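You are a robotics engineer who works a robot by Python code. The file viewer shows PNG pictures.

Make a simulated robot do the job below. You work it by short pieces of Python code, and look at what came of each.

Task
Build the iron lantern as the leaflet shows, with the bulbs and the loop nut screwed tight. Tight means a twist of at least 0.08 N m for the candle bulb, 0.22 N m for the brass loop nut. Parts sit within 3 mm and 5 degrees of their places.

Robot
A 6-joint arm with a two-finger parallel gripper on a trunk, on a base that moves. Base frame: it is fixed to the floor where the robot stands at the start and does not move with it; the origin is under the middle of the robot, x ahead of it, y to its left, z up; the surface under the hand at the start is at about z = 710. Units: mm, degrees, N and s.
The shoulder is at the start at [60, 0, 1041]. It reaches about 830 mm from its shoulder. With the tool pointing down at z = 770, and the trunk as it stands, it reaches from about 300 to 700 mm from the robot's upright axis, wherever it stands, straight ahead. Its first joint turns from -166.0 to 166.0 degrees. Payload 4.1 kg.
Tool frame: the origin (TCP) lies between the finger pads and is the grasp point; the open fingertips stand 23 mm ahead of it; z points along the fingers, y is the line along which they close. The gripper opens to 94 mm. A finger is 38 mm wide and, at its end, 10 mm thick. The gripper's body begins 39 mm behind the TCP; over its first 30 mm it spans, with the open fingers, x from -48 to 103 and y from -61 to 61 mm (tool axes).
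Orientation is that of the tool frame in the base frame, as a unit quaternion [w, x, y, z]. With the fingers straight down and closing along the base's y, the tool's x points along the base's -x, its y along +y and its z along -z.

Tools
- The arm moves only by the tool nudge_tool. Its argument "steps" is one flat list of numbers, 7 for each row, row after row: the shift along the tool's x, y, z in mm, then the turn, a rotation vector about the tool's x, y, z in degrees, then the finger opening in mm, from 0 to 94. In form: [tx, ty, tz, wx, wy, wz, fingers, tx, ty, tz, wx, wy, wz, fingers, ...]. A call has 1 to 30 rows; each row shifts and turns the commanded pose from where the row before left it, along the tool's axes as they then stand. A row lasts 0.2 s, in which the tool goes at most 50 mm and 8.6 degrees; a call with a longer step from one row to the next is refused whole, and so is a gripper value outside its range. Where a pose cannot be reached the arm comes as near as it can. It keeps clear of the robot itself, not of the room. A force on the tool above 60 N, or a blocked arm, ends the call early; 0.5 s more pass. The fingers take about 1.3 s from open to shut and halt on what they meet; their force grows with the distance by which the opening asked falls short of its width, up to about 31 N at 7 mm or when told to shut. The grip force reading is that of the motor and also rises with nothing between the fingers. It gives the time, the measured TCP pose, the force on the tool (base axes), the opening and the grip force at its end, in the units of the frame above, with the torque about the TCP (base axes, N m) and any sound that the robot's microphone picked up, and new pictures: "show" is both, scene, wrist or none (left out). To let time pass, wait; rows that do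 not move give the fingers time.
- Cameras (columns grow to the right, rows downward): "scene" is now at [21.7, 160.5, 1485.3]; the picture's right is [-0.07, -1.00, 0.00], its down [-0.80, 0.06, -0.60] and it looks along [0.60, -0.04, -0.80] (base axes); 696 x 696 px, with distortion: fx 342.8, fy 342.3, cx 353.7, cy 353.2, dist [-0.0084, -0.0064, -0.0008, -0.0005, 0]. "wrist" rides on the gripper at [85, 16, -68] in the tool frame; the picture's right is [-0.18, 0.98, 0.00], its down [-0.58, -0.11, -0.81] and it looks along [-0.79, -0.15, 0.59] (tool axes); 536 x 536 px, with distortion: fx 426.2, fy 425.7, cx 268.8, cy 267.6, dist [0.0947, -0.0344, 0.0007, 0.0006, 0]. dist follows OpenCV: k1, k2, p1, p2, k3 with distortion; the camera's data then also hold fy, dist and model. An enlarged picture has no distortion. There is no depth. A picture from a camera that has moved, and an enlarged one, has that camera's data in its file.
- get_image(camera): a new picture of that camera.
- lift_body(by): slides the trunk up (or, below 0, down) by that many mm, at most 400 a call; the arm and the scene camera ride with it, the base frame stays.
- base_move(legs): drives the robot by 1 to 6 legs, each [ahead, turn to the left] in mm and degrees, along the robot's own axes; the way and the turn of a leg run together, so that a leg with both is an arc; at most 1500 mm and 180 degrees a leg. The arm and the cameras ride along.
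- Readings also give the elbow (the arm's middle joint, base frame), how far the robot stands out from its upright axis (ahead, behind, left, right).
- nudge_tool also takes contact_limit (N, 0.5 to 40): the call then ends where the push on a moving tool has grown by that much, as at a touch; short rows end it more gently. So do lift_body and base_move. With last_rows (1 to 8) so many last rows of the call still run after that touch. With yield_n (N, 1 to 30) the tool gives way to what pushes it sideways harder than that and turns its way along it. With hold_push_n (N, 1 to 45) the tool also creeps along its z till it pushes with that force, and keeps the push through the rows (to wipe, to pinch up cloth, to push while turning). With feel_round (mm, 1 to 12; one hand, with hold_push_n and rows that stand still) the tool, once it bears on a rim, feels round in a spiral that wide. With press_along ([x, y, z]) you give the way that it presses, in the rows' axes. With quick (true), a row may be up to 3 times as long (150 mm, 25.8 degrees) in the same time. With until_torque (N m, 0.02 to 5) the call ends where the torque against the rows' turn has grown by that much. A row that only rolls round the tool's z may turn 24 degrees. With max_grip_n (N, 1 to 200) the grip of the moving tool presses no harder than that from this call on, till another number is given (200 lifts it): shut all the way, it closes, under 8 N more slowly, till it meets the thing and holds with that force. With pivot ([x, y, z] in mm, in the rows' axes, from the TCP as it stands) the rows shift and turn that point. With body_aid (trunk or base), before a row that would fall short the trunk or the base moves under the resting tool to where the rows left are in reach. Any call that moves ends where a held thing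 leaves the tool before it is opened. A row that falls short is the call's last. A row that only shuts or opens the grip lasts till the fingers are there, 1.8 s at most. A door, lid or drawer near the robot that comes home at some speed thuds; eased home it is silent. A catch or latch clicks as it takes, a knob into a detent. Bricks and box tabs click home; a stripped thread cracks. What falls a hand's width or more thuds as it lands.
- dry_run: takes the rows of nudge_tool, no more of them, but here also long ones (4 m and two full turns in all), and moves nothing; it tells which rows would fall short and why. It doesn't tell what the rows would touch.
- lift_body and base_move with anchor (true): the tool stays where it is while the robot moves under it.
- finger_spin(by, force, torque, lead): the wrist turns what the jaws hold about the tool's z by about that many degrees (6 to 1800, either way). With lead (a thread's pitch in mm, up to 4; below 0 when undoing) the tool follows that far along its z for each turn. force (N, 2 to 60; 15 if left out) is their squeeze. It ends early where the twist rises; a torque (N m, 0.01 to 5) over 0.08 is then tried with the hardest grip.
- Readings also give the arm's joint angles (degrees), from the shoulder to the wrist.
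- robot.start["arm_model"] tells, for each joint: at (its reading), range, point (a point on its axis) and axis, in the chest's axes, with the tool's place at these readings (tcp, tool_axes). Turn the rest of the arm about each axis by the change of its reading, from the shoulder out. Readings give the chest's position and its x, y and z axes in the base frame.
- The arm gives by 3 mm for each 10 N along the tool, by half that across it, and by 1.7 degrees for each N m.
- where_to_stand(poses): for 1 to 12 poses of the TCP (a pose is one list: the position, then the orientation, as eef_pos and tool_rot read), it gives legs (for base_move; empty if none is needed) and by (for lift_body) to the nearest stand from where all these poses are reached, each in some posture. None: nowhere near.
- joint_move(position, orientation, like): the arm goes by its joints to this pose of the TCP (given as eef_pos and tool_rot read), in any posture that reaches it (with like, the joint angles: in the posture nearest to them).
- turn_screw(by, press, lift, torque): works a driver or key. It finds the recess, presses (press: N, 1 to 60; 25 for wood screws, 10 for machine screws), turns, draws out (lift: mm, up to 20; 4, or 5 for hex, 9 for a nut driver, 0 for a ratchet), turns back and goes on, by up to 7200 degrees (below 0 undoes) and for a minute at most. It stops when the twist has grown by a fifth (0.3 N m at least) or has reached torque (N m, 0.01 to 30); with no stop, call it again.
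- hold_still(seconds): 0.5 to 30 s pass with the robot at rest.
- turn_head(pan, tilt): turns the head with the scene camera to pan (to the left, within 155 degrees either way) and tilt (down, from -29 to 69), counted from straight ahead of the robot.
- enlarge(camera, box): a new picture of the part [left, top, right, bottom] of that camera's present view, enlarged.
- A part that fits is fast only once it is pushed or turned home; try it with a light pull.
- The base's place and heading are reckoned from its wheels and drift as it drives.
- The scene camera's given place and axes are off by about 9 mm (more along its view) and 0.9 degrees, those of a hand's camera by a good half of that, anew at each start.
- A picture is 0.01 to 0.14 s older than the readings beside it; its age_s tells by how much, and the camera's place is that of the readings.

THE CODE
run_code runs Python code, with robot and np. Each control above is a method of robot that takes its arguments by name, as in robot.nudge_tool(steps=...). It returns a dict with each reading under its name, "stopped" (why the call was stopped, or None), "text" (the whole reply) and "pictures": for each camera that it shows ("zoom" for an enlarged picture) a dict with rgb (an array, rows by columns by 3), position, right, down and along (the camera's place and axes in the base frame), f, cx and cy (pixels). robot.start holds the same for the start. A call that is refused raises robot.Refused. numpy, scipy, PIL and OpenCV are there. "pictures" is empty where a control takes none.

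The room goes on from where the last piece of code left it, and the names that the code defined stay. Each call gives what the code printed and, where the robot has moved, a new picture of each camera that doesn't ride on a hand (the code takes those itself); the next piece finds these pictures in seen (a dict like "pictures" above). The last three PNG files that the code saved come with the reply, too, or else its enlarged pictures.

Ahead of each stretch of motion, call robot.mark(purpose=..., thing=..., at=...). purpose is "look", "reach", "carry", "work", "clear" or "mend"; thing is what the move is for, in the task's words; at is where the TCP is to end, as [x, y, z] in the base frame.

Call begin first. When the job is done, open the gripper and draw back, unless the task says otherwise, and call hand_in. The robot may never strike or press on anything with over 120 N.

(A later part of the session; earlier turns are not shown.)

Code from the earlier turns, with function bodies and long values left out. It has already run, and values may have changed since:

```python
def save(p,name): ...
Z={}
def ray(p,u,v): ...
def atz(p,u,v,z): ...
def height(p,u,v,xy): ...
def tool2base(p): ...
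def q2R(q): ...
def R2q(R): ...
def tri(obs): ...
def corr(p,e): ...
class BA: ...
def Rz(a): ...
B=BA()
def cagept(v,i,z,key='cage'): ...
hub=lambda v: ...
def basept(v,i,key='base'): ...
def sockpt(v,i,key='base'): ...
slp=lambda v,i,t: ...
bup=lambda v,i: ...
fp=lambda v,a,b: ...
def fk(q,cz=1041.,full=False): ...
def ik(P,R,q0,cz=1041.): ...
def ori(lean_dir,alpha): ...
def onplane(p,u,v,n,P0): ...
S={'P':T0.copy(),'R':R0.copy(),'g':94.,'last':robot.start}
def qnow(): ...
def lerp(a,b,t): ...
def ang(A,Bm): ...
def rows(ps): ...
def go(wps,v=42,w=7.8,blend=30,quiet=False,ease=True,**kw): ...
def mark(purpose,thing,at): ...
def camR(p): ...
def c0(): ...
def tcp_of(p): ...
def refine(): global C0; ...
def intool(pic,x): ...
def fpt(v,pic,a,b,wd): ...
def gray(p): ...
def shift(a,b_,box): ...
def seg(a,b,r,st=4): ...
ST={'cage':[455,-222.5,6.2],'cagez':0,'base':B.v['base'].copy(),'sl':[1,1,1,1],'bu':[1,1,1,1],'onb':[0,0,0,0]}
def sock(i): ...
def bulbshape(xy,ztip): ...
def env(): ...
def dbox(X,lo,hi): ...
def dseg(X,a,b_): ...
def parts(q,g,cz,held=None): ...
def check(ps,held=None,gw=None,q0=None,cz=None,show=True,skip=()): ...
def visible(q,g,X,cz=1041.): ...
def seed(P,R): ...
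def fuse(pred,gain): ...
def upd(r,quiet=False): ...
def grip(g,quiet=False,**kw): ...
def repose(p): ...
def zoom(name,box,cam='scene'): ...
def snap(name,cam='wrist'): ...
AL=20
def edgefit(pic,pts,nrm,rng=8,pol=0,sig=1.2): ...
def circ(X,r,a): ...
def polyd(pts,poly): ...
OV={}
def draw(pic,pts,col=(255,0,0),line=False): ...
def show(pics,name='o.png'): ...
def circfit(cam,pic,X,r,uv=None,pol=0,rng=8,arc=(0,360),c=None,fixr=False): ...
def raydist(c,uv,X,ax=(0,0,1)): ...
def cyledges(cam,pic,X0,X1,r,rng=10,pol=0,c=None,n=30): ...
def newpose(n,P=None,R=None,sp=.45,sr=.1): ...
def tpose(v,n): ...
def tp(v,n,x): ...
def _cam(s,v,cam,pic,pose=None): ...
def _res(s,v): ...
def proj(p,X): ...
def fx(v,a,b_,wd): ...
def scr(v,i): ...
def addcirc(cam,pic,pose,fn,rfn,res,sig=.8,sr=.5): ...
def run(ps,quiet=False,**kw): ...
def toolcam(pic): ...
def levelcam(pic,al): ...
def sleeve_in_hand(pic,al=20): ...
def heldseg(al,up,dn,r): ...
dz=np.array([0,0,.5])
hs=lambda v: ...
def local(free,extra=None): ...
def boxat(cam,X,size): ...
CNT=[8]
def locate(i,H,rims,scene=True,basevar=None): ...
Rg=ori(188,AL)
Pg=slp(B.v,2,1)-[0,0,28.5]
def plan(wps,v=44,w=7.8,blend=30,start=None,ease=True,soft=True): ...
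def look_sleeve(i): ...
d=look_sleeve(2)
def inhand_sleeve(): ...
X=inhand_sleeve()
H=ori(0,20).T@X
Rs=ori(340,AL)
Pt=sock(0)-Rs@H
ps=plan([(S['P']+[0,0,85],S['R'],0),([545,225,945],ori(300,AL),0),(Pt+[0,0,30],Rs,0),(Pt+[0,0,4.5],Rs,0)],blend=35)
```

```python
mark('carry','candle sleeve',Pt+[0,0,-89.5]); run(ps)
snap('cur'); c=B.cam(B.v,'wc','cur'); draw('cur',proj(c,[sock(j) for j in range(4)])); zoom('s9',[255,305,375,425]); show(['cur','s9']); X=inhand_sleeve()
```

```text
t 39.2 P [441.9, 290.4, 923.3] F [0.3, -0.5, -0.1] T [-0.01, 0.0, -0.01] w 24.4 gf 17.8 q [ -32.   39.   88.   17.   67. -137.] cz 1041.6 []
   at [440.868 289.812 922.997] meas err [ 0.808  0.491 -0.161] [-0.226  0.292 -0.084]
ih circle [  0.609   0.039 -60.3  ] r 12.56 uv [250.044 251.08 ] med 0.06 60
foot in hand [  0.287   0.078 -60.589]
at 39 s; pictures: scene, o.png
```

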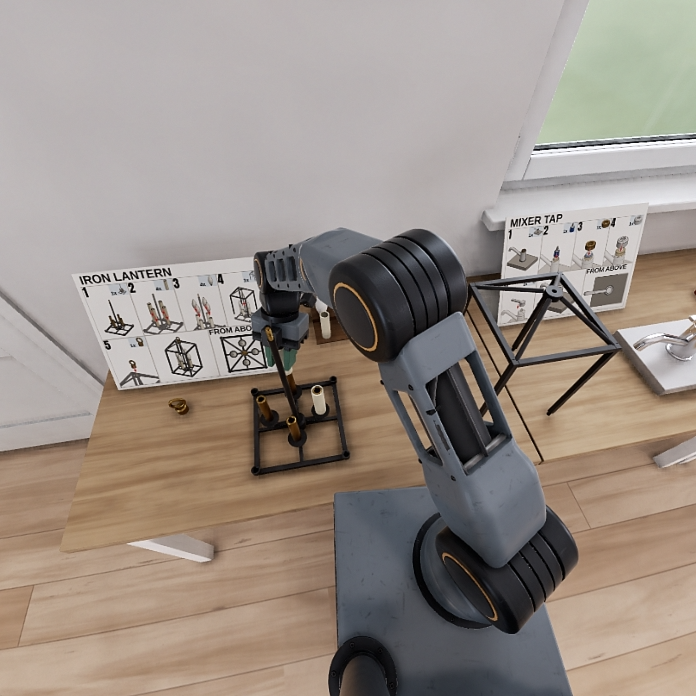

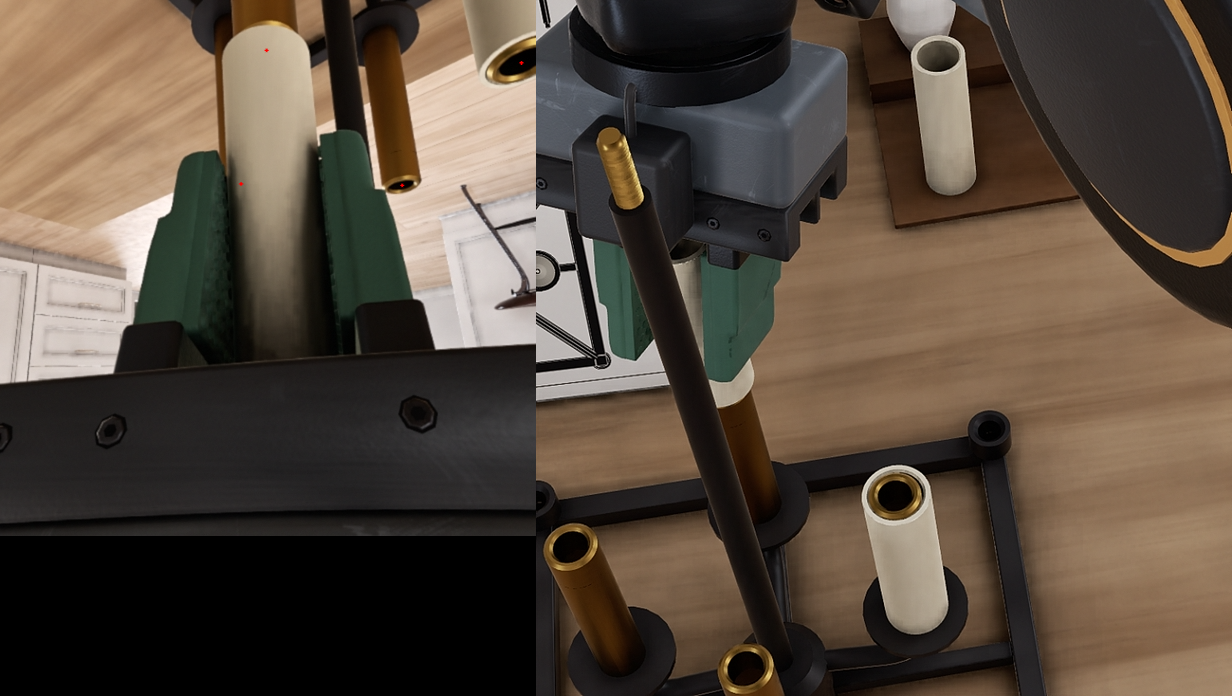

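```python
def locate(i,H,rims,arc=(115,265)):
    n='p%d'%CNT[0]; CNT[0]+=1; newpose(n,sp=.6); key=ST.get('key','base'); L=local([n]); pics=[]
    for j in rims:
        pic=n+'r%d'%j; zoom(pic,boxat('wrist',sock(j),95),'wrist'); pics.append(pic)
        rr=circfit('wc',pic,sock(j)-dz,6.1,pol=1,rng=12,c=B.cam(B.v,'wc',pic,n),fixr=True); L.see('wc',pic,lambda v,j=j:sockpt(v,j,key)-dz,rr[2],2,'k',n)
    pic=n+'d'; zoom(pic,[205,0,335,130],'wrist'); pics.append(pic)
    if rims: L.solve(False); B.v[n]=L.v[n]
    for uv in cyledges('wc',pic,sock(i)-[0,0,18],sock(i)-[0,0,8],9.5,rng=14,c=B.cam(B.v,'wc',pic,n),n=14): L.see('wc',pic,lambda v,c,uv=uv:raydist(c,uv,sockpt(v,i,key))-v['rsock'][0],0,.15,'*sil',n)
    if arc:
        pic=n+'s'; zoom(pic,boxat('scene',sock(i),60)); pics.append(pic)
        rr=circfit('sc',pic,tp(B.v,n,H),12.63,pol=-1,rng=6,arc=arc,fixr=True); L.see('sc',pic,lambda v:tp(v,n,H),rr[2],1.5,'hs')
    L.solve(); B.v[n]=L.v[n]; B.obs+=L.obs; S['P'],S['R']=tpose(B.v,n); print('offset',S['P']+S['R']@H-sock(i)); show(pics)
H=ori(0,20).T@X
locate(0,H,[2,3],arc=(190,290))
```

```text
p11r2 circle [323.715 276.626 857.45 ] r 6.10 uv [269.897 269.481] med 0.62 60
p11r3 circle [388.159 224.961 857.45 ] r 6.10 uv [446.802 271.284] med 0.54 45
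p11s circle [441.283 290.148 861.949] r 12.63 uv [344.295 329.074] med 0.24 60
cost 1.5236117581114588 16
p11 [ 0.241  0.334 -0.411  0.034 -0.016  0.045] +- [0.21 0.14 0.18 0.09 0.09 0.07]
offset [0.872 0.504 4.048]
at 39 s; pictures: none, as the robot has not moved
```

```python
def slide(i,H,Rs):
    Pt=sock(i)-Rs@H
    ps=[(S['P'],S['R'],0),(Pt+[0,0,2],Rs,0),(Pt+[0,0,-.5],Rs,0),(Pt+[0,0,-4],Rs,0)]+[(Pt+[0,0,-z],Rs,0) for z in np.arange(9,86,5)]+[(Pt+[0,0,-z],Rs,0) for z in (87,89,91,93)]
    run(ps,contact_limit=9); dp=Pt[2]-S['P'][2]; print('depth',dp); return dp
slide(0,H,Rs)
snap('cur'); zoom('s9',[255,325,375,445]); print(shift('s7','s9',[170,515,260,600]),shift('s7','s9',[5,400,70,470])); show(['cur','s9'])
```

```text
t 44.0 P [439.3, 288.9, 829.3] F [-1.4, 2.1, 8.2] T [-0.06, 0.11, 0.0] w 24.4 gf 18.2 q [ -32.   49.   89.   19.   57. -141.] cz 1041.7 []
   at [439.491 288.796 828.862] meas err [-0.589 -0.799  3.911] [ 0.208  0.053 -0.097]
depth 89.67606317921036
(array([ 0.489, -0.286], dtype=float32), 0.9695485234260559) (array([ 0.414, -0.162], dtype=float32), 0.9604959487915039)
at 44 s; pictures: scene, o.png
```

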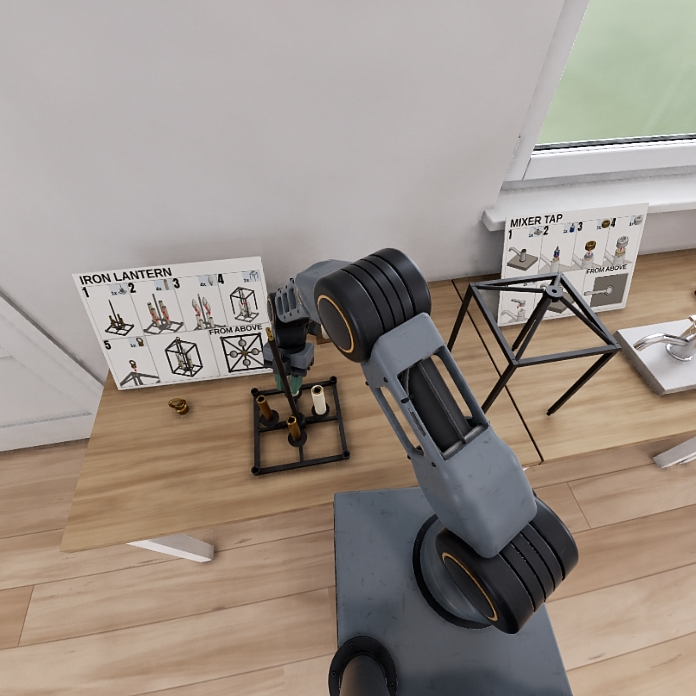

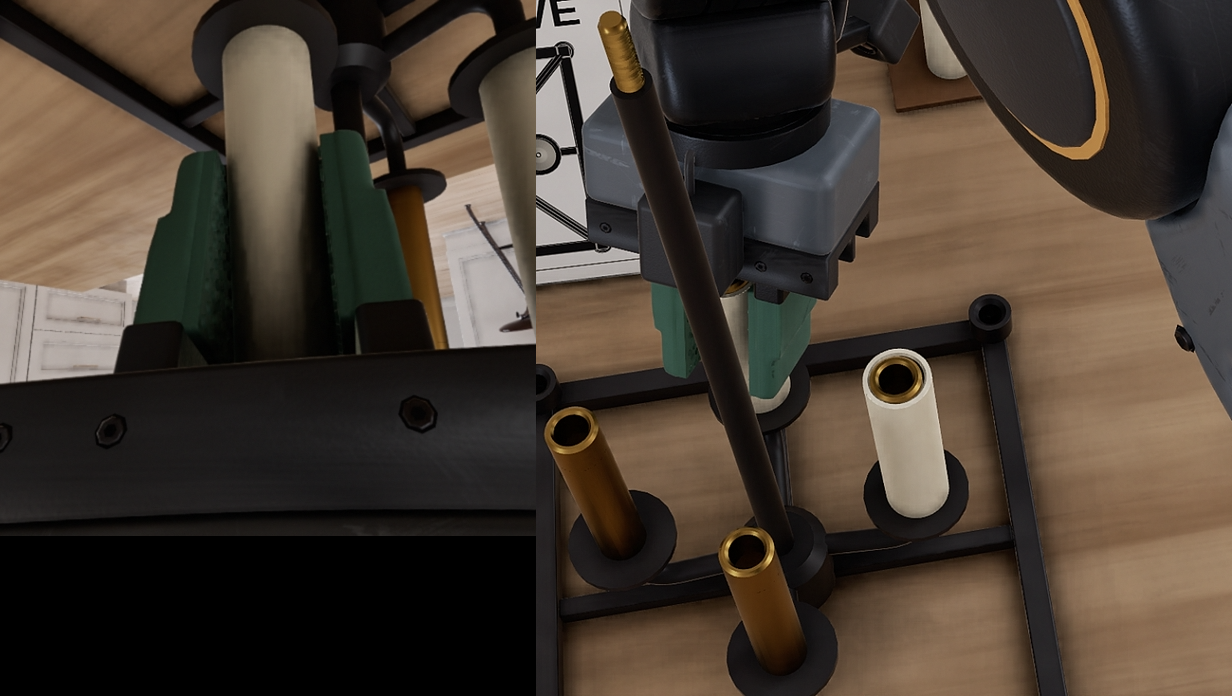

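```python
mark('clear','candle sleeve',S['P']-S['R'][:,2]*100)
grip(38,quiet=True)
Pg=slp(B.v,1,1)-[0,0,28.5]
ps=plan([(S['P']-S['R'][:,2]*100,S['R'],40),([560,220,925],ori(280,AL),50),(Pg-Rg[:,2]*110,Rg,50),(Pg,Rg,44)],blend=35)
def safe(ps,skip=(),m=8,**kw):
    import io,contextlib
    f=io.StringIO()
    with contextlib.redirect_stdout(f): check(ps,skip=skip,**kw)
    t=f.getvalue(); print(t,end=''); best=eval(t.split('\n')[1].strip())[0][0][0]; lim=float(t.split('limit margin ')[1].split()[0]); ike=float(t.split('ikerr ')[1].split()[0])
    assert best>=m and lim>1 and ike<.5,'unsafe'
safe(ps,skip=['sock0','sl1'])
mark('reach','candle sleeve',Pg); run(ps)
d=look_sleeve(1)
```

```text
rows 28 ikerr 0.0 limit margin 31 maxstep [ 2.  5.  4.  5.  4. 12.] qend [-13.  63.  72.  -4.  26.   9.] minJ5 26 
    [((17, 0), ('stem', 'conn')), ((18, 28), ('sl0', 'body')), ((21, 0), ('stem', 'fing')), ((22, 25), ('sl0', 'fing'))]
t 51.3 P [664.9, 138.5, 770.7] F [0.4, 0.3, 0.0] T [-0.06, -0.02, 0.0] w 43.7 gf 0.2 q [-14.  63.  72.  -5.  25.   9.] cz 1041.6 []
   at [664.916 138.586 771.3  ] meas err [ 0.568  0.52  -2.281] [-0.112 -0.09   0.042]
p12s circle [665.945 137.126 712.499] r 12.74 uv [241.159 100.609] med 0.01 60
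cost 37.52115067601373 314
p12 [-0.249  0.539 -0.402  0.003  0.001 -0.   ] +- [0.39 0.35 0.4  0.08 0.1  0.1 ]
sl1 [664.484 137.681] +- [0.59 0.35]
sleeve in tool [-0.461 -1.408 -2.377]
at 51 s; pictures: scene, o.png
```

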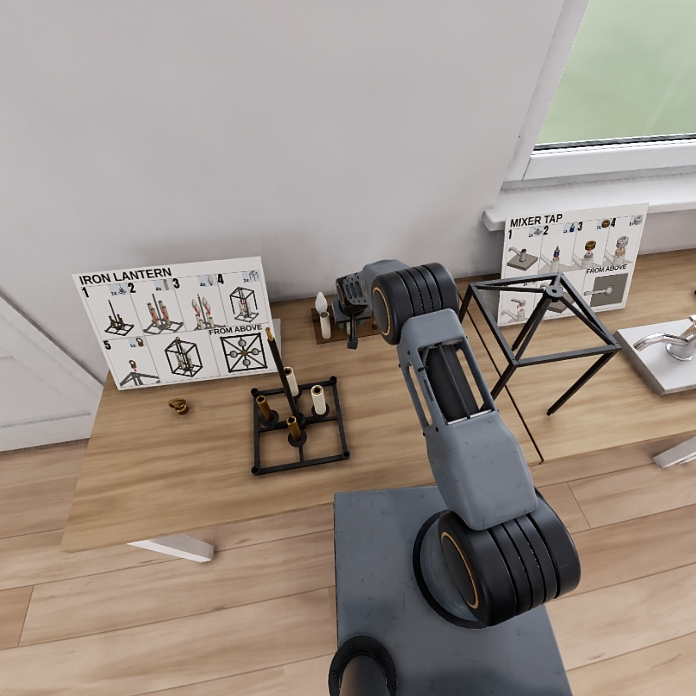

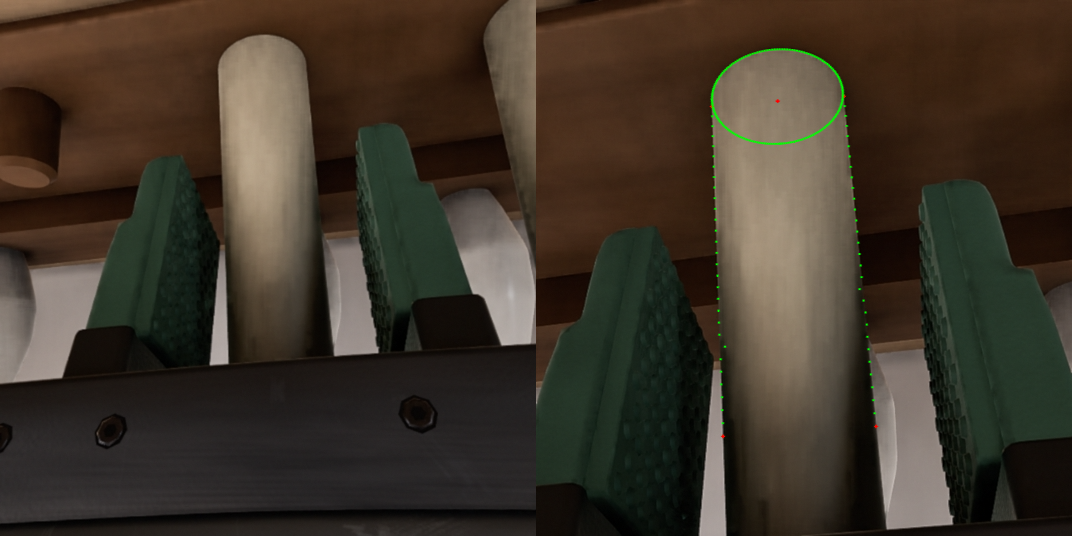

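```python
def take_sleeve(i):
    Pq=np.r_[B.v['sl%d'%i],S['P'][2]]
    run([(S['P'],S['R'],S['g']),(Pq,Rg,38),(Pq,Rg,0)],max_grip_n=20); ST['sl'][i]=0
def inhand_sleeve(z=-60.3):
    zoom('ih',[205,0,335,130],'wrist'); c=levelcam('ih',20); rh=circfit('wc','ih',[.2,.1,z],12.6,pol=-1,rng=14,arc=(-85,70),c=c)
    X=c['position']+(rh[0]-c['position'])*12.6/rh[1]; print('foot in hand',X); return X
take_sleeve(1); X=inhand_sleeve(slp(B.v,1,0)[2]-S['P'][2]); H=ori(0,20).T@X
Rs=ori(112,AL); Pt=sock(1)-Rs@H
ps=plan([(S['P']+[0,0,90],S['R'],0),([520,330,1010],ori(165,AL),0),([400,392,985],ori(122,AL),0),(Pt+[0,0,28],Rs,0),(Pt+[0,0,4.5],Rs,0)],blend=45)
safe(ps,held=heldseg(AL,31,58,12.5),gw=25,skip=['sock1']); show(['ih'])
```

```text
t 52.7 P [665.5, 137.4, 770.7] F [-0.5, 0.0, -0.1] T [-0.02, 0.01, -0.01] w 24.2 gf 18.1 q [-13.  63.  72.  -4.  25.   9.] cz 1041.6 []
   at [665.156 137.278 771.118] meas err [ 1.12  -0.672  0.366] [-0.103 -0.149  0.039]
ih circle [  0.526   0.01  -58.345] r 12.56 uv [252.305 276.352] med 0.03 60
foot in hand [  0.19    0.051 -58.638]
rows 20 ikerr 0.0 limit margin 40 maxstep [ 4.  5.  6.  4.  6. 11.] qend [-54.  35.  94. -19.  63. 132.] minJ5 25 
    [((17, 0), ('sl0', 'body')), ((20, 19), ('stem', 'conn')), ((24, 19), ('stem', 'fing')), ((33, 2), ('sl0', 'fing'))]
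at 53 s; pictures: scene, o.png
```

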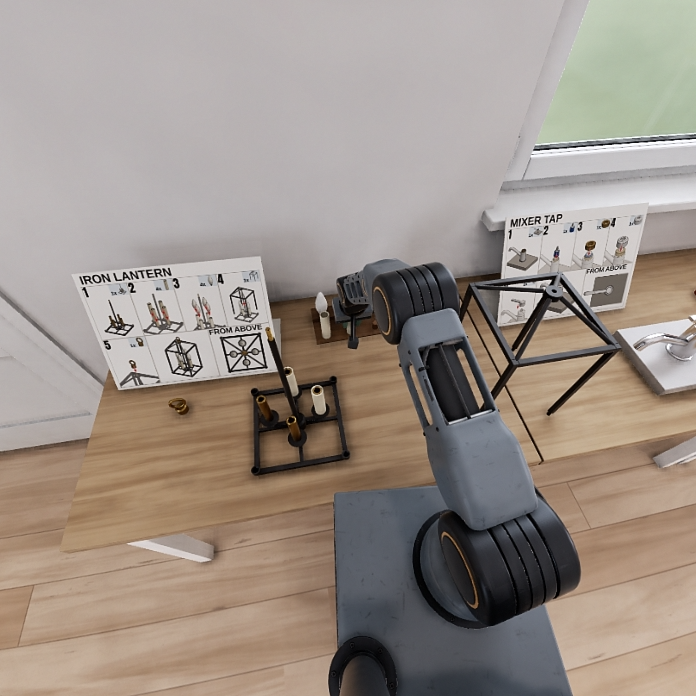

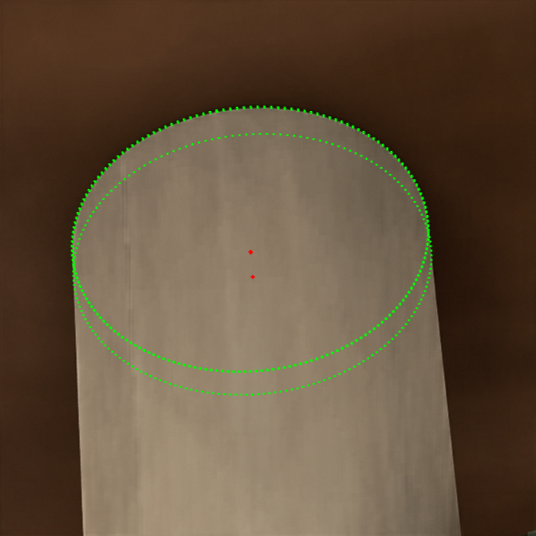

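```python
_zoom=zoom
def zoom(name,box,cam='scene'):
    OV.pop(name,None); return _zoom(name,box,cam)
s=B.cam(B.v,'sc','s0'); zt=B.v['zt'][0]
bl=atz(s,118,390,zt); br=atz(s,279,371,zt); u=(br-bl)/np.linalg.norm(br-bl); tl=onplane(s,72,274,u,bl); tr=onplane(s,261,256,u,br); print(bl,br,tl,tr)
LEAF=np.vstack([seg(bl+(tl-bl)*t,br+(tl-bl)*t,3,12) for t in np.linspace(0,1,25)])
_env=env
def env():
    E=_env(); E['leaf']=LEAF; return E
safe(ps,held=heldseg(AL,31,58,12.5),gw=25,skip=['sock1'])
mark('carry','candle sleeve',Pt+[0,0,-89.5]); run(ps)
snap('cur'); c=B.cam(B.v,'wc','cur'); draw('cur',proj(c,[sock(j) for j in range(4)])); zoom('s9',[205,325,325,445]); show(['cur','s9']); X=inhand_sleeve(X[2]); H=ori(0,20).T@X
```

```text
[512.704 757.931 708.511] [543.147 340.128 708.511] [666.689 769.151 968.512] [733.167 353.974 940.676]
rows 20 ikerr 0.0 limit margin 40 maxstep [ 4.  5.  6.  4.  6. 11.] qend [-54.  35.  94. -19.  63. 132.] minJ5 25 
    [((17, 0), ('sl0', 'body')), ((20, 19), ('stem', 'conn')), ((24, 19), ('stem', 'fing')), ((33, 2), ('sl0', 'fing'))]
t 57.2 P [374.8, 339.0, 921.3] F [1.0, -0.4, -0.3] T [0.0, 0.0, -0.02] w 24.2 gf 18.6 q [-54.  35.  94. -19.  63. 132.] cz 1041.6 []
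   at [375.514 339.    921.473] meas err [-0.618 -1.777  0.31 ] [ 0.065 -0.127 -0.097]
ih circle [  0.277   0.07  -58.638] r 12.62 uv [251.826 275.536] med 0.04 60
foot in hand [  0.448   0.049 -58.488]
at 57 s; pictures: scene, o.png
```

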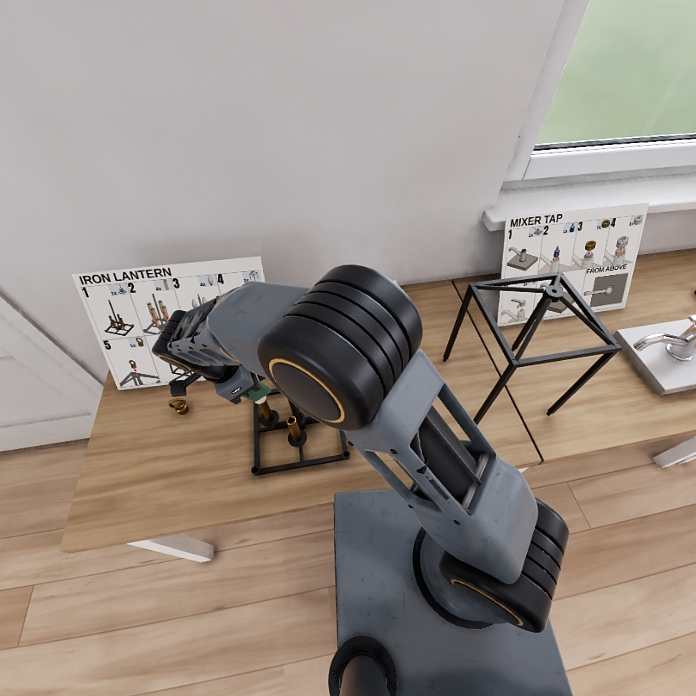

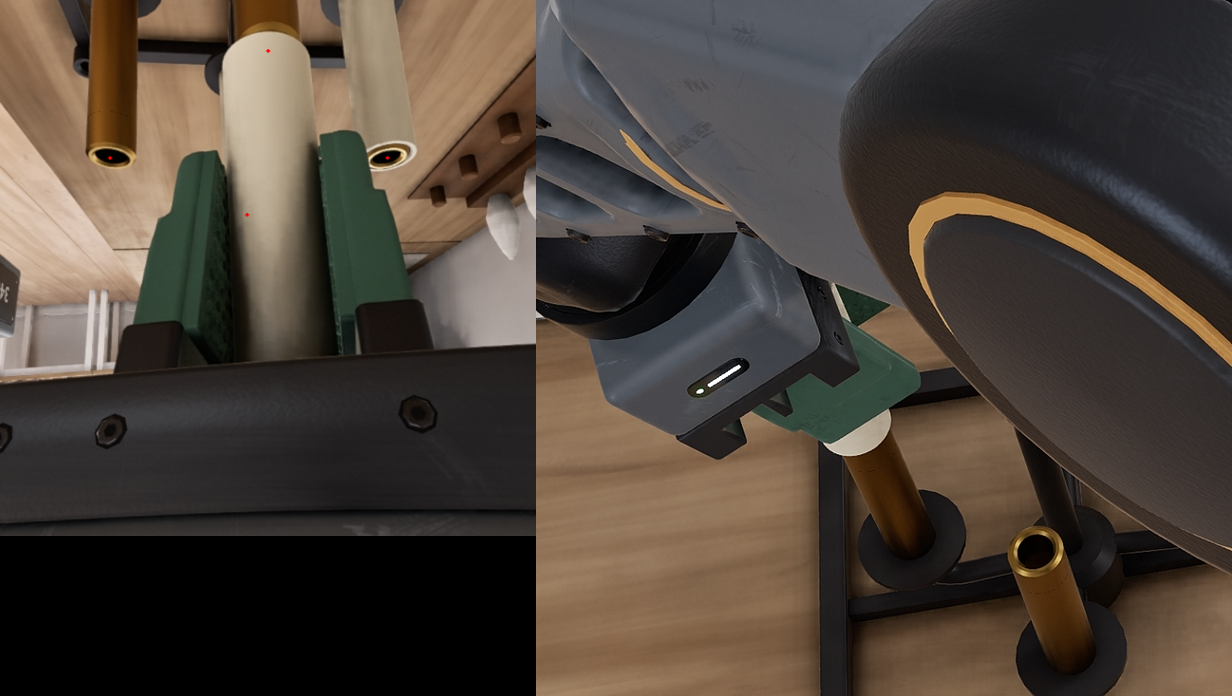

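```python
locate(1,H,[0,2],arc=(140,285))
off=S['P']+S['R']@H-sock(1)
if np.linalg.norm(off[:2])<3:
    slide(1,H,Rs)
    snap('cur'); zoom('s9',[255,325,375,445]); print(shift('s7','s9',[170,515,260,600])); show(['cur','s9'],'z.png')
```

```text
p13r0 circle [439.952 289.245 857.572] r 6.10 uv [261.532 261.895] med 0.35 59
p13r2 circle [325.423 276.903 857.572] r 6.10 uv [276.402 257.593] med 0.27 58
p13s circle [375.541 341.332 863.73 ] r 12.63 uv [334.165 338.148] med 0.24 60
cost 10.756971701813429 16
p13 [ 0.032  1.392  0.894  0.005  0.051 -0.024] +- [0.15 0.24 0.19 0.1  0.08 0.07]
offset [-0.529  0.183  5.808]
t 61.5 P [376.3, 340.1, 841.1] F [4.6, 0.0, -1.4] T [-0.03, -0.03, -0.01] w 24.2 gf 18.4 q [-53.  44.  95. -21.  54. 136.] cz 1041.5 ["stopped in row 19: the force on the tool changed by as much as was asked; the commanded pose now lies on the row's line, as far along as the tool got"]
   at [376.297 340.309 841.142] meas err [ 0.163  0.039 17.582] [-0.016 -0.062 -0.072]
depth 75.41784700439473
(array([-0.175,  0.856], dtype=float32), 0.6143805980682373)
at 62 s; pictures: scene, z.png
```

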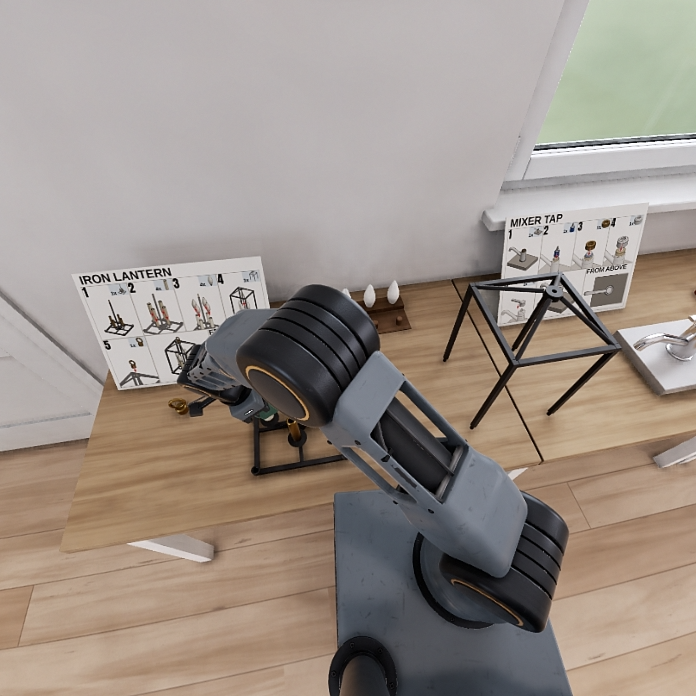

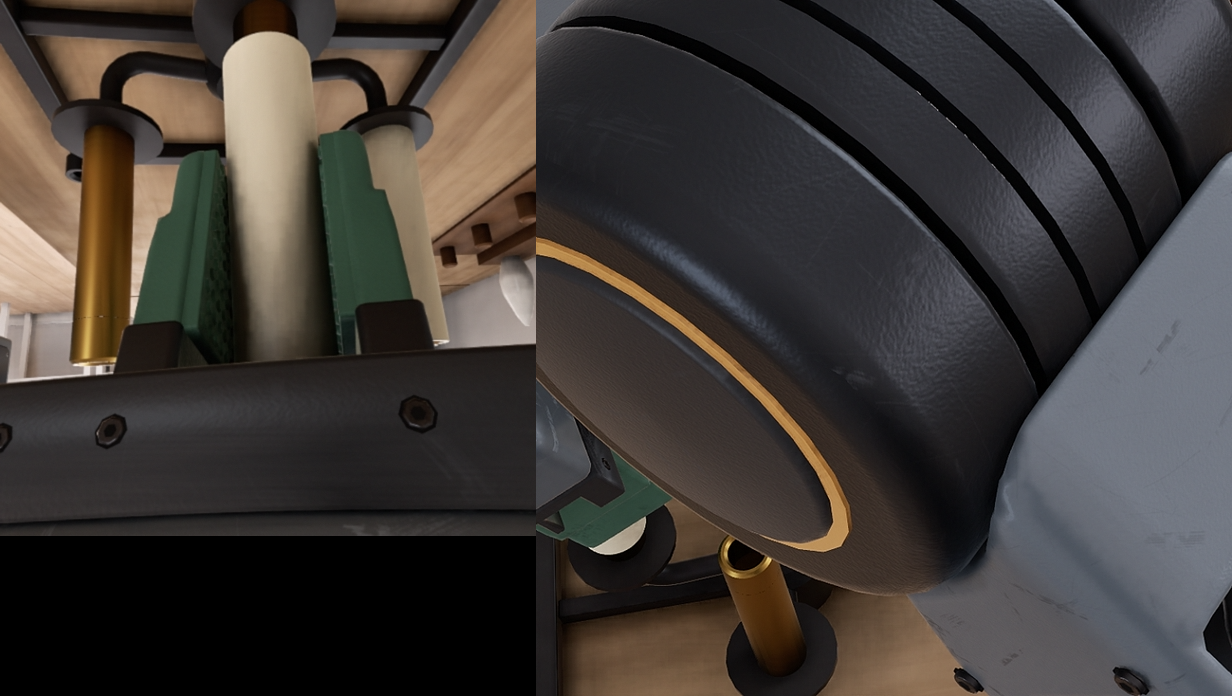

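```python
def finish(i,H,Rs):
    Pt=sock(i)-Rs@H; F=np.array(S['last']['wrist_force']); sh=np.r_[F[:2]*.18,0]; dp=Pt[2]-S['P'][2]
    zs=list(np.arange(dp+1.5,86,4.5))+[87,89,90.5,92]
    run([(S['P'],S['R'],0)]+[(np.r_[S['P'][:2],Pt[2]-z]+sh,S['R'],0) for z in zs],contact_limit=10); dp=Pt[2]-S['P'][2]; print('depth',dp); return dp
finish(1,H,Rs); snap('cur'); show(['cur'])
```

```text
t 63.1 P [376.8, 339.4, 828.0] F [5.1, -4.0, 6.1] T [-0.02, 0.01, 0.0] w 24.2 gf 18.3 q [-54.  46.  94. -22.  52. 137.] cz 1040.3 []
   at [376.874 339.721 826.287] meas err [-0.419 -0.98   2.88 ] [-0.047  0.005 -0.036]
depth 90.27219299566116
at 63 s; pictures: scene, o.png
```

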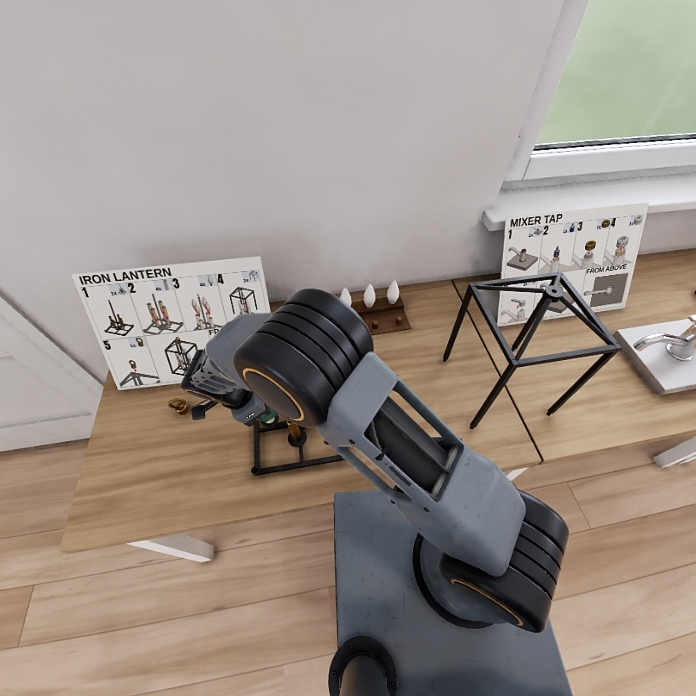

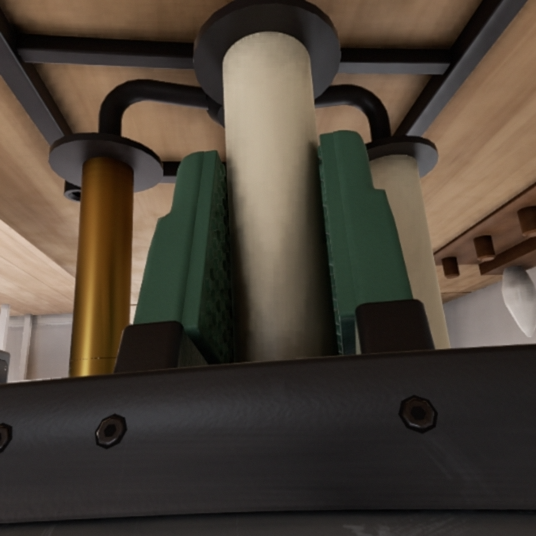

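```python
def release(g,thing,back=100):
    mark('clear',thing,S['P']-S['R'][:,2]*back); grip(g,quiet=True); S['P'],S['R']=S['meas']
release(38,'candle sleeve')
Pg=slp(B.v,0,1)-[0,0,28.5]; Rg=ori(192,AL)
ps=plan([(S['P']-S['R'][:,2]*150,S['R'],42),([510,340,1010],ori(165,AL),50),(Pg-Rg[:,2]*130,Rg,50),(Pg,Rg,44)],blend=45)
safe(ps,skip=['sock1','sl0'])
mark('reach','candle sleeve',Pg); run(ps)
d=look_sleeve(0)
zoom('s9',[255,325,375,445]); print(shift('s7','s9',[170,515,260,600]),shift('s7','s9',[50,5,130,110])); save(Z['s9'],'z.png')
```

```text
rows 22 ikerr 0.0 limit margin 35 maxstep [ 4.  6.  4.  5.  6. 12.] qend [-20.  65.  68.  -6.  28.  13.] minJ5 28 
    [((19, 0), ('stem', 'conn')), ((23, 0), ('stem', 'fing')), ((28, 0), ('sock2', 'fing')), ((29, 0), ('sock2', 'body'))]
t 69.4 P [652.6, 209.9, 769.3] F [0.1, 0.5, -0.4] T [0.0, 0.01, -0.01] w 45.5 gf 0.1 q [-20.  65.  68.  -5.  28.  12.] cz 1040.5 []
   at [653.527 209.303 770.416] meas err [-1.157  0.24  -3.382] [0.234 0.181 0.357]
p14s circle [655.266 208.469 712.773] r 12.69 uv [242.651 109.213] med 0.01 60
cost 48.21034981033246 343
p14 [-0.146  0.301 -0.233  0.002 -0.003  0.   ] +- [0.39 0.33 0.37 0.08 0.1  0.1 ]
sl0 [654.467 208.72 ] +- [0.6  0.34]
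sleeve in tool [-1.852 -1.083 -2.554]
(array([-0.018,  0.294], dtype=float32), 0.9884905815124512) (array([-0.172,  0.462], dtype=float32), 0.9716883301734924)
at 69 s; pictures: scene, o.png, z.png
```

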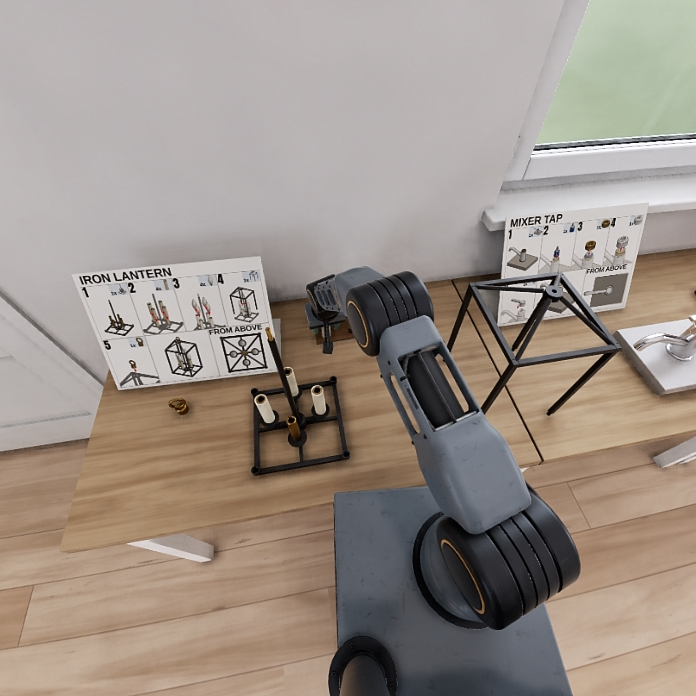

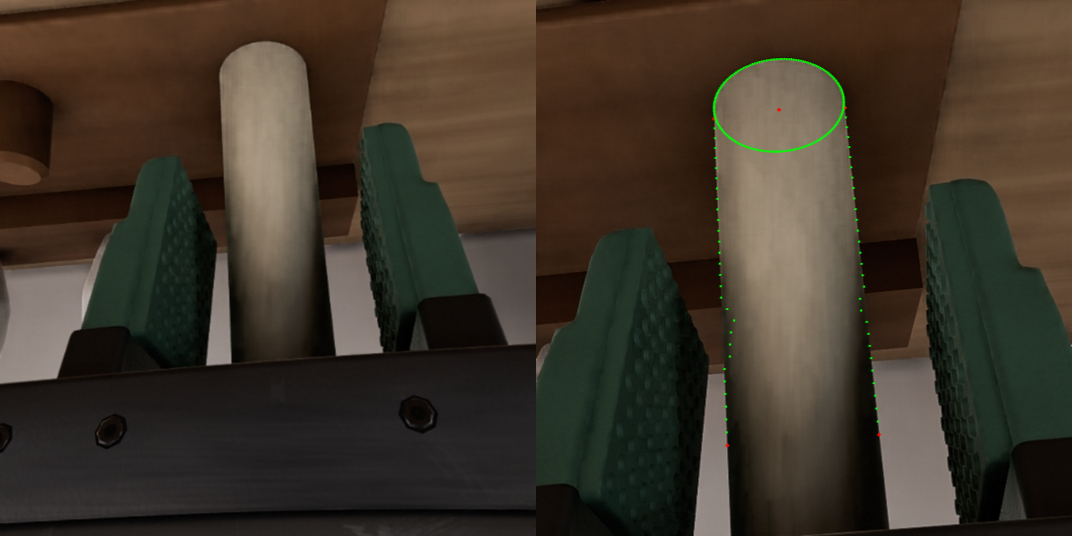

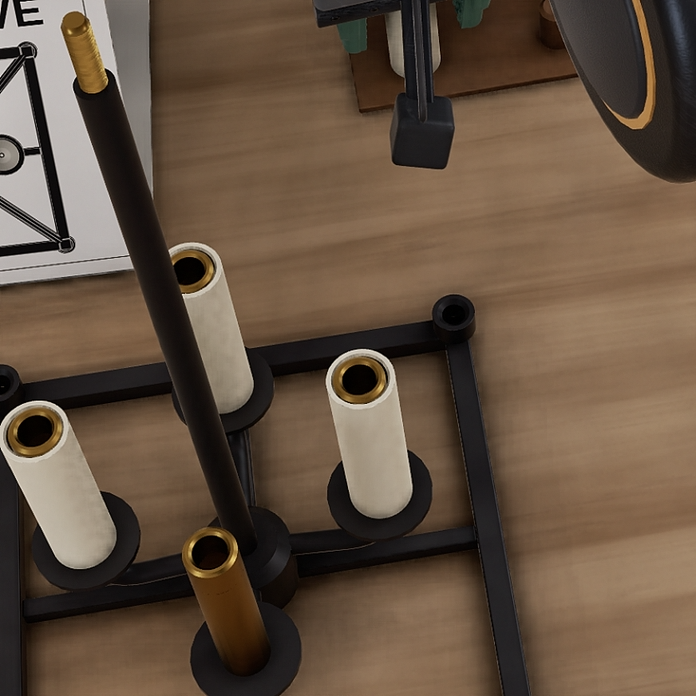

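```python
def take_sleeve(i):
    Pq=np.r_[B.v['sl%d'%i],772.]
    run([(S['P'],S['R'],S['g']),(Pq,Rg,38),(Pq,Rg,0)],max_grip_n=20); ST['sl'][i]=0
take_sleeve(0); X=inhand_sleeve(slp(B.v,0,0)[2]-S['P'][2]); H=ori(0,20).T@X
Rs=ori(168,AL); Pt=sock(2)-Rs@H
ps=plan([(S['P']+[0,0,95],S['R'],0),([480,170,975],ori(200,AL),0),([335,185,975],ori(195,AL),0),(Pt+[-6,0,40],Rs,0),(Pt+[0,0,4.5],Rs,0)],blend=45)
safe(ps,held=heldseg(AL,31,60,12.5),gw=25,skip=['sock2'])
print(robot.dry_run(steps=sum(rows(ps),[]))['text'])
```

```text
t 70.8 P [654.5, 209.9, 771.2] F [-0.4, -0.2, -0.1] T [0.01, 0.02, 0.01] w 24.5 gf 18.0 q [-20.  65.  68.  -6.  28.  13.] cz 1040.5 []
   at [654.645 208.951 771.835] meas err [ 0.298  0.384 -0.276] [ 0.216  0.263 -0.042]
ih circle [  0.067  -0.011 -58.962] r 12.51 uv [253.283 274.591] med 0.03 60
foot in hand [ -0.702   0.082 -59.635]
rows 18 ikerr 0.0 limit margin 10 maxstep [ 7.  8. 10.  8.  4. 21.] qend [-55.  15. 126. -34.  35.  94.] minJ5 27 
    [((20, 18), ('stem', 'conn')), ((24, 18), ('stem', 'fing')), ((34, 0), ('bu0', 'fing')), ((36, 18), ('stem', 'body'))]
every row is in reach
at 71 s; pictures: scene, 182_zoom.png
```

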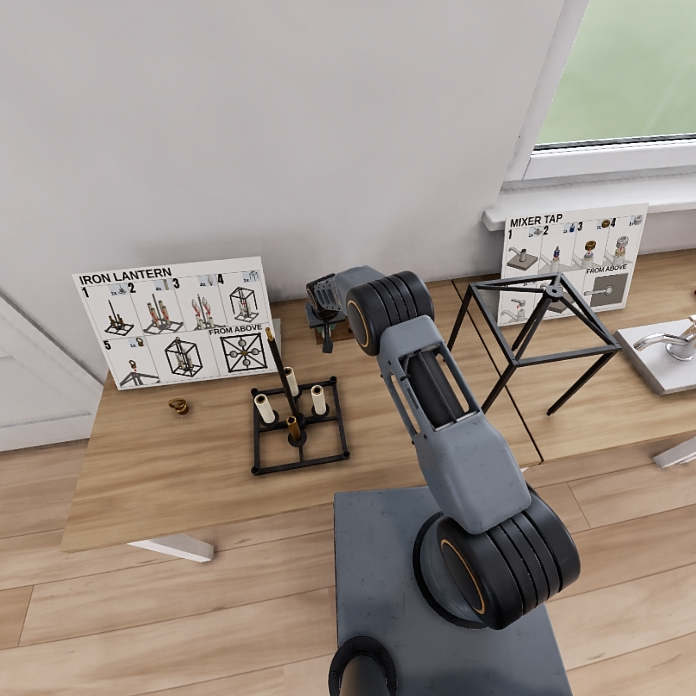

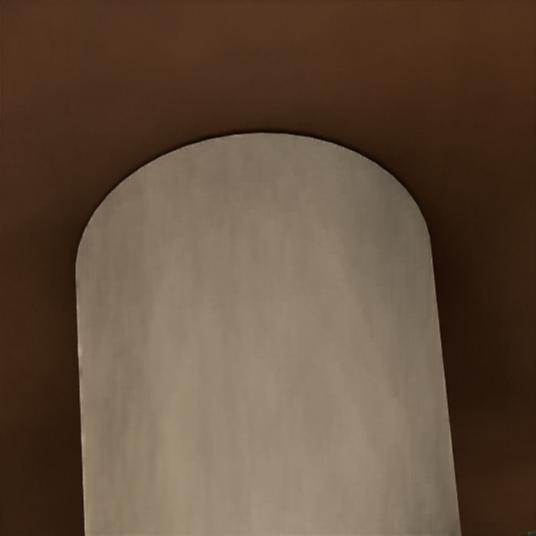

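```python
ps=plan([(S['P']+[0,0,95],S['R'],0),([480,170,975],ori(200,AL),0),([335,185,975],ori(192,AL),0),(Pt+[-6,0,40],Rs,0),(Pt+[0,0,4.5],Rs,0)],blend=45,v=36)
safe(ps,held=heldseg(AL,31,60,12.5),gw=25,skip=['sock2'])
mark('carry','candle sleeve',Pt+[0,0,-89.5]); run(ps)
snap('cur'); c=B.cam(B.v,'wc','cur'); draw('cur',proj(c,[sock(j) for j in range(4)])); zoom('s9',[235,365,355,485]); show(['cur','s9']); X=inhand_sleeve(X[2]); H=ori(0,20).T@X
```

```text
rows 19 ikerr 0.0 limit margin 11 maxstep [ 8.  7.  9.  8.  4. 21.] qend [-55.  15. 126. -34.  35.  94.] minJ5 27 
    [((20, 19), ('stem', 'conn')), ((24, 19), ('stem', 'fing')), ((34, 0), ('bu0', 'fing')), ((36, 19), ('stem', 'body'))]
t 75.0 P [324.1, 277.3, 919.5] F [-0.2, 0.4, 0.8] T [-0.03, -0.01, 0.03] w 24.8 gf 18.1 q [-55.  16. 126. -35.  35.  95.] cz 1040.5 []
   at [324.651 276.636 919.85 ] meas err [ 0.645  0.062 -2.498] [-0.368 -0.299 -0.121]
ih circle [ -0.639   0.084 -59.635] r 12.60 uv [253.102 273.968] med 0.03 60
foot in hand [ -0.619   0.082 -59.618]
at 75 s; pictures: scene, o.png
```

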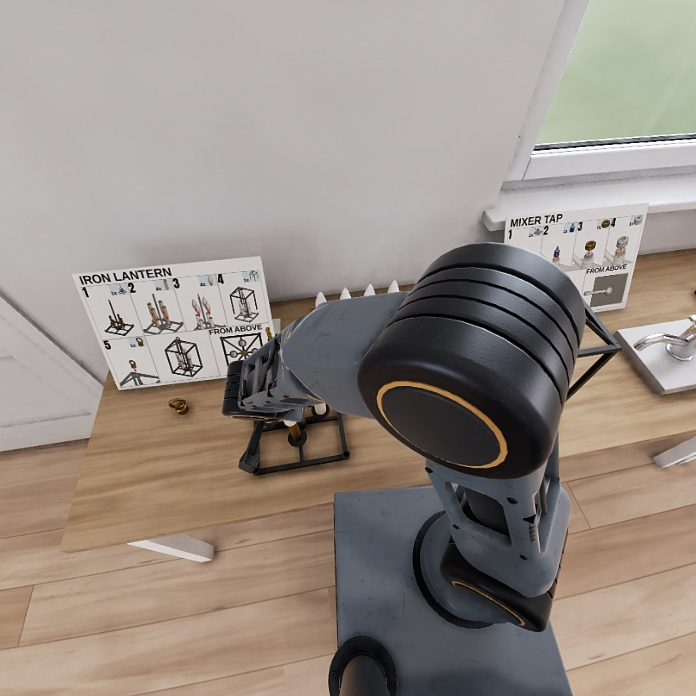

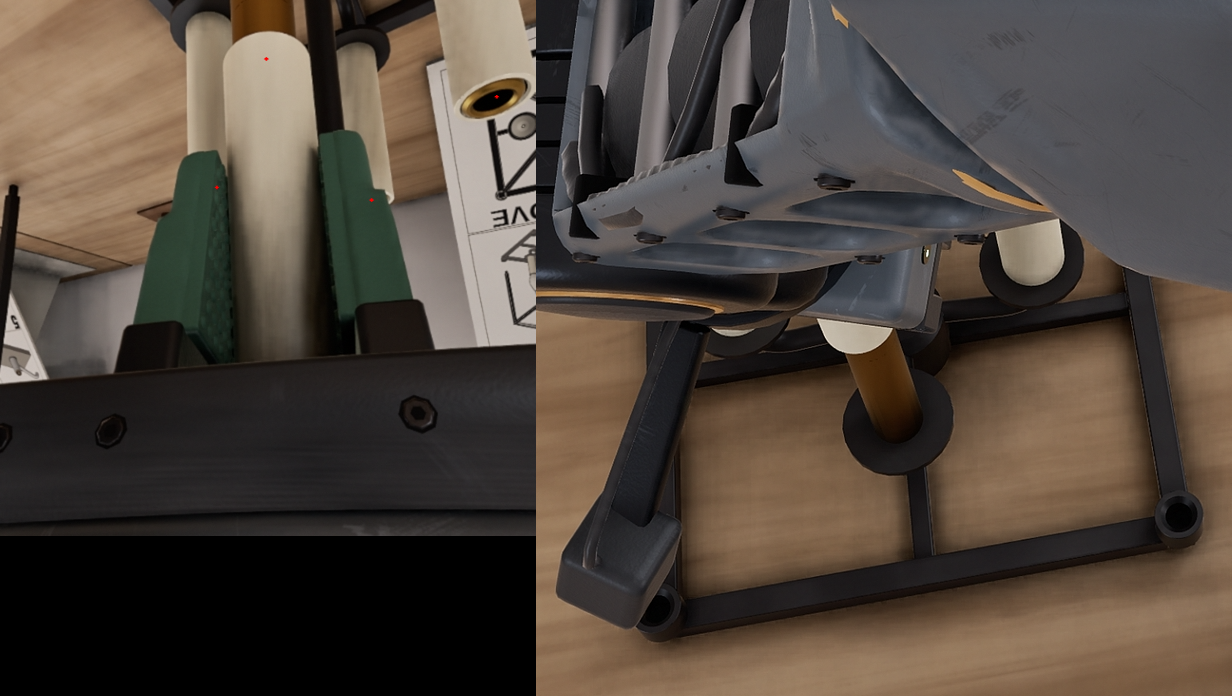

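```python
locate(2,H,[1],arc=(105,265))
def slide(i,H,Rs):
    Pt=sock(i)-Rs@H; h=min(2,S['P'][2]-Pt[2]-.3)
    ps=[(S['P'],S['R'],0),(Pt+[0,0,h],Rs,0),(Pt+[0,0,-.5],Rs,0),(Pt+[0,0,-4],Rs,0)]+[(Pt+[0,0,-z],Rs,0) for z in np.arange(9,86,5)]+[(Pt+[0,0,-z],Rs,0) for z in (87,89,90.5,92)]
    check(ps,gw=25,skip=['sock%d'%i])
    run(ps,contact_limit=12); dp=Pt[2]-S['P'][2]; print('depth',dp); return dp
off=S['P']+S['R']@H-sock(2)
if np.linalg.norm(off[:2])<3:
    slide(2,H,Rs)
    snap('cur'); show(['cur'],'z.png')
```

```text
p15r1 circle [375.859 340.779 857.339] r 6.10 uv [313.577 257.749] med 1.23 51
p15s circle [324.179 276.436 860.431] r 12.63 uv [344.506 347.357] med 0.46 40
cost 14.023025315103805 14
p15 [-0.097  0.054  0.016  0.053 -0.028 -0.38 ] +- [0.35 0.18 0.25 0.1  0.1  0.2 ]
 big p15s hs [ 1.828 -6.412]
offset [ 0.66  -0.153  2.415]
rows 23 ikerr 0.0 limit margin 20 maxstep [0. 1. 0. 1. 1. 1.] qend [-55.  31. 126. -53.  23. 116.] minJ5 23 
    [((20, 21), ('stem', 'conn')), ((23, 0), ('stem', 'fing')), ((27, 23), ('sock1', 'body')), ((35, 12), ('sock1', 'fing'))]
t 76.5 P [324.5, 277.2, 917.8] F [0.4, 0.1, -0.2] T [-0.04, -0.01, 0.0] w 24.3 gf 17.2 q [-55.  16. 127. -34.  34.  94.] cz 1040.3 ["stopped in row 5: the force on the tool changed by as much as was asked; the commanded pose now lies on the row's line, as far along as the tool got"]
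   at [324.444 277.088 917.61 ] meas err [ 0.26   0.523 92.154] [0.101 0.137 0.322]
depth -0.15362762722043044
at 77 s; pictures: scene, o.png, z.png
```

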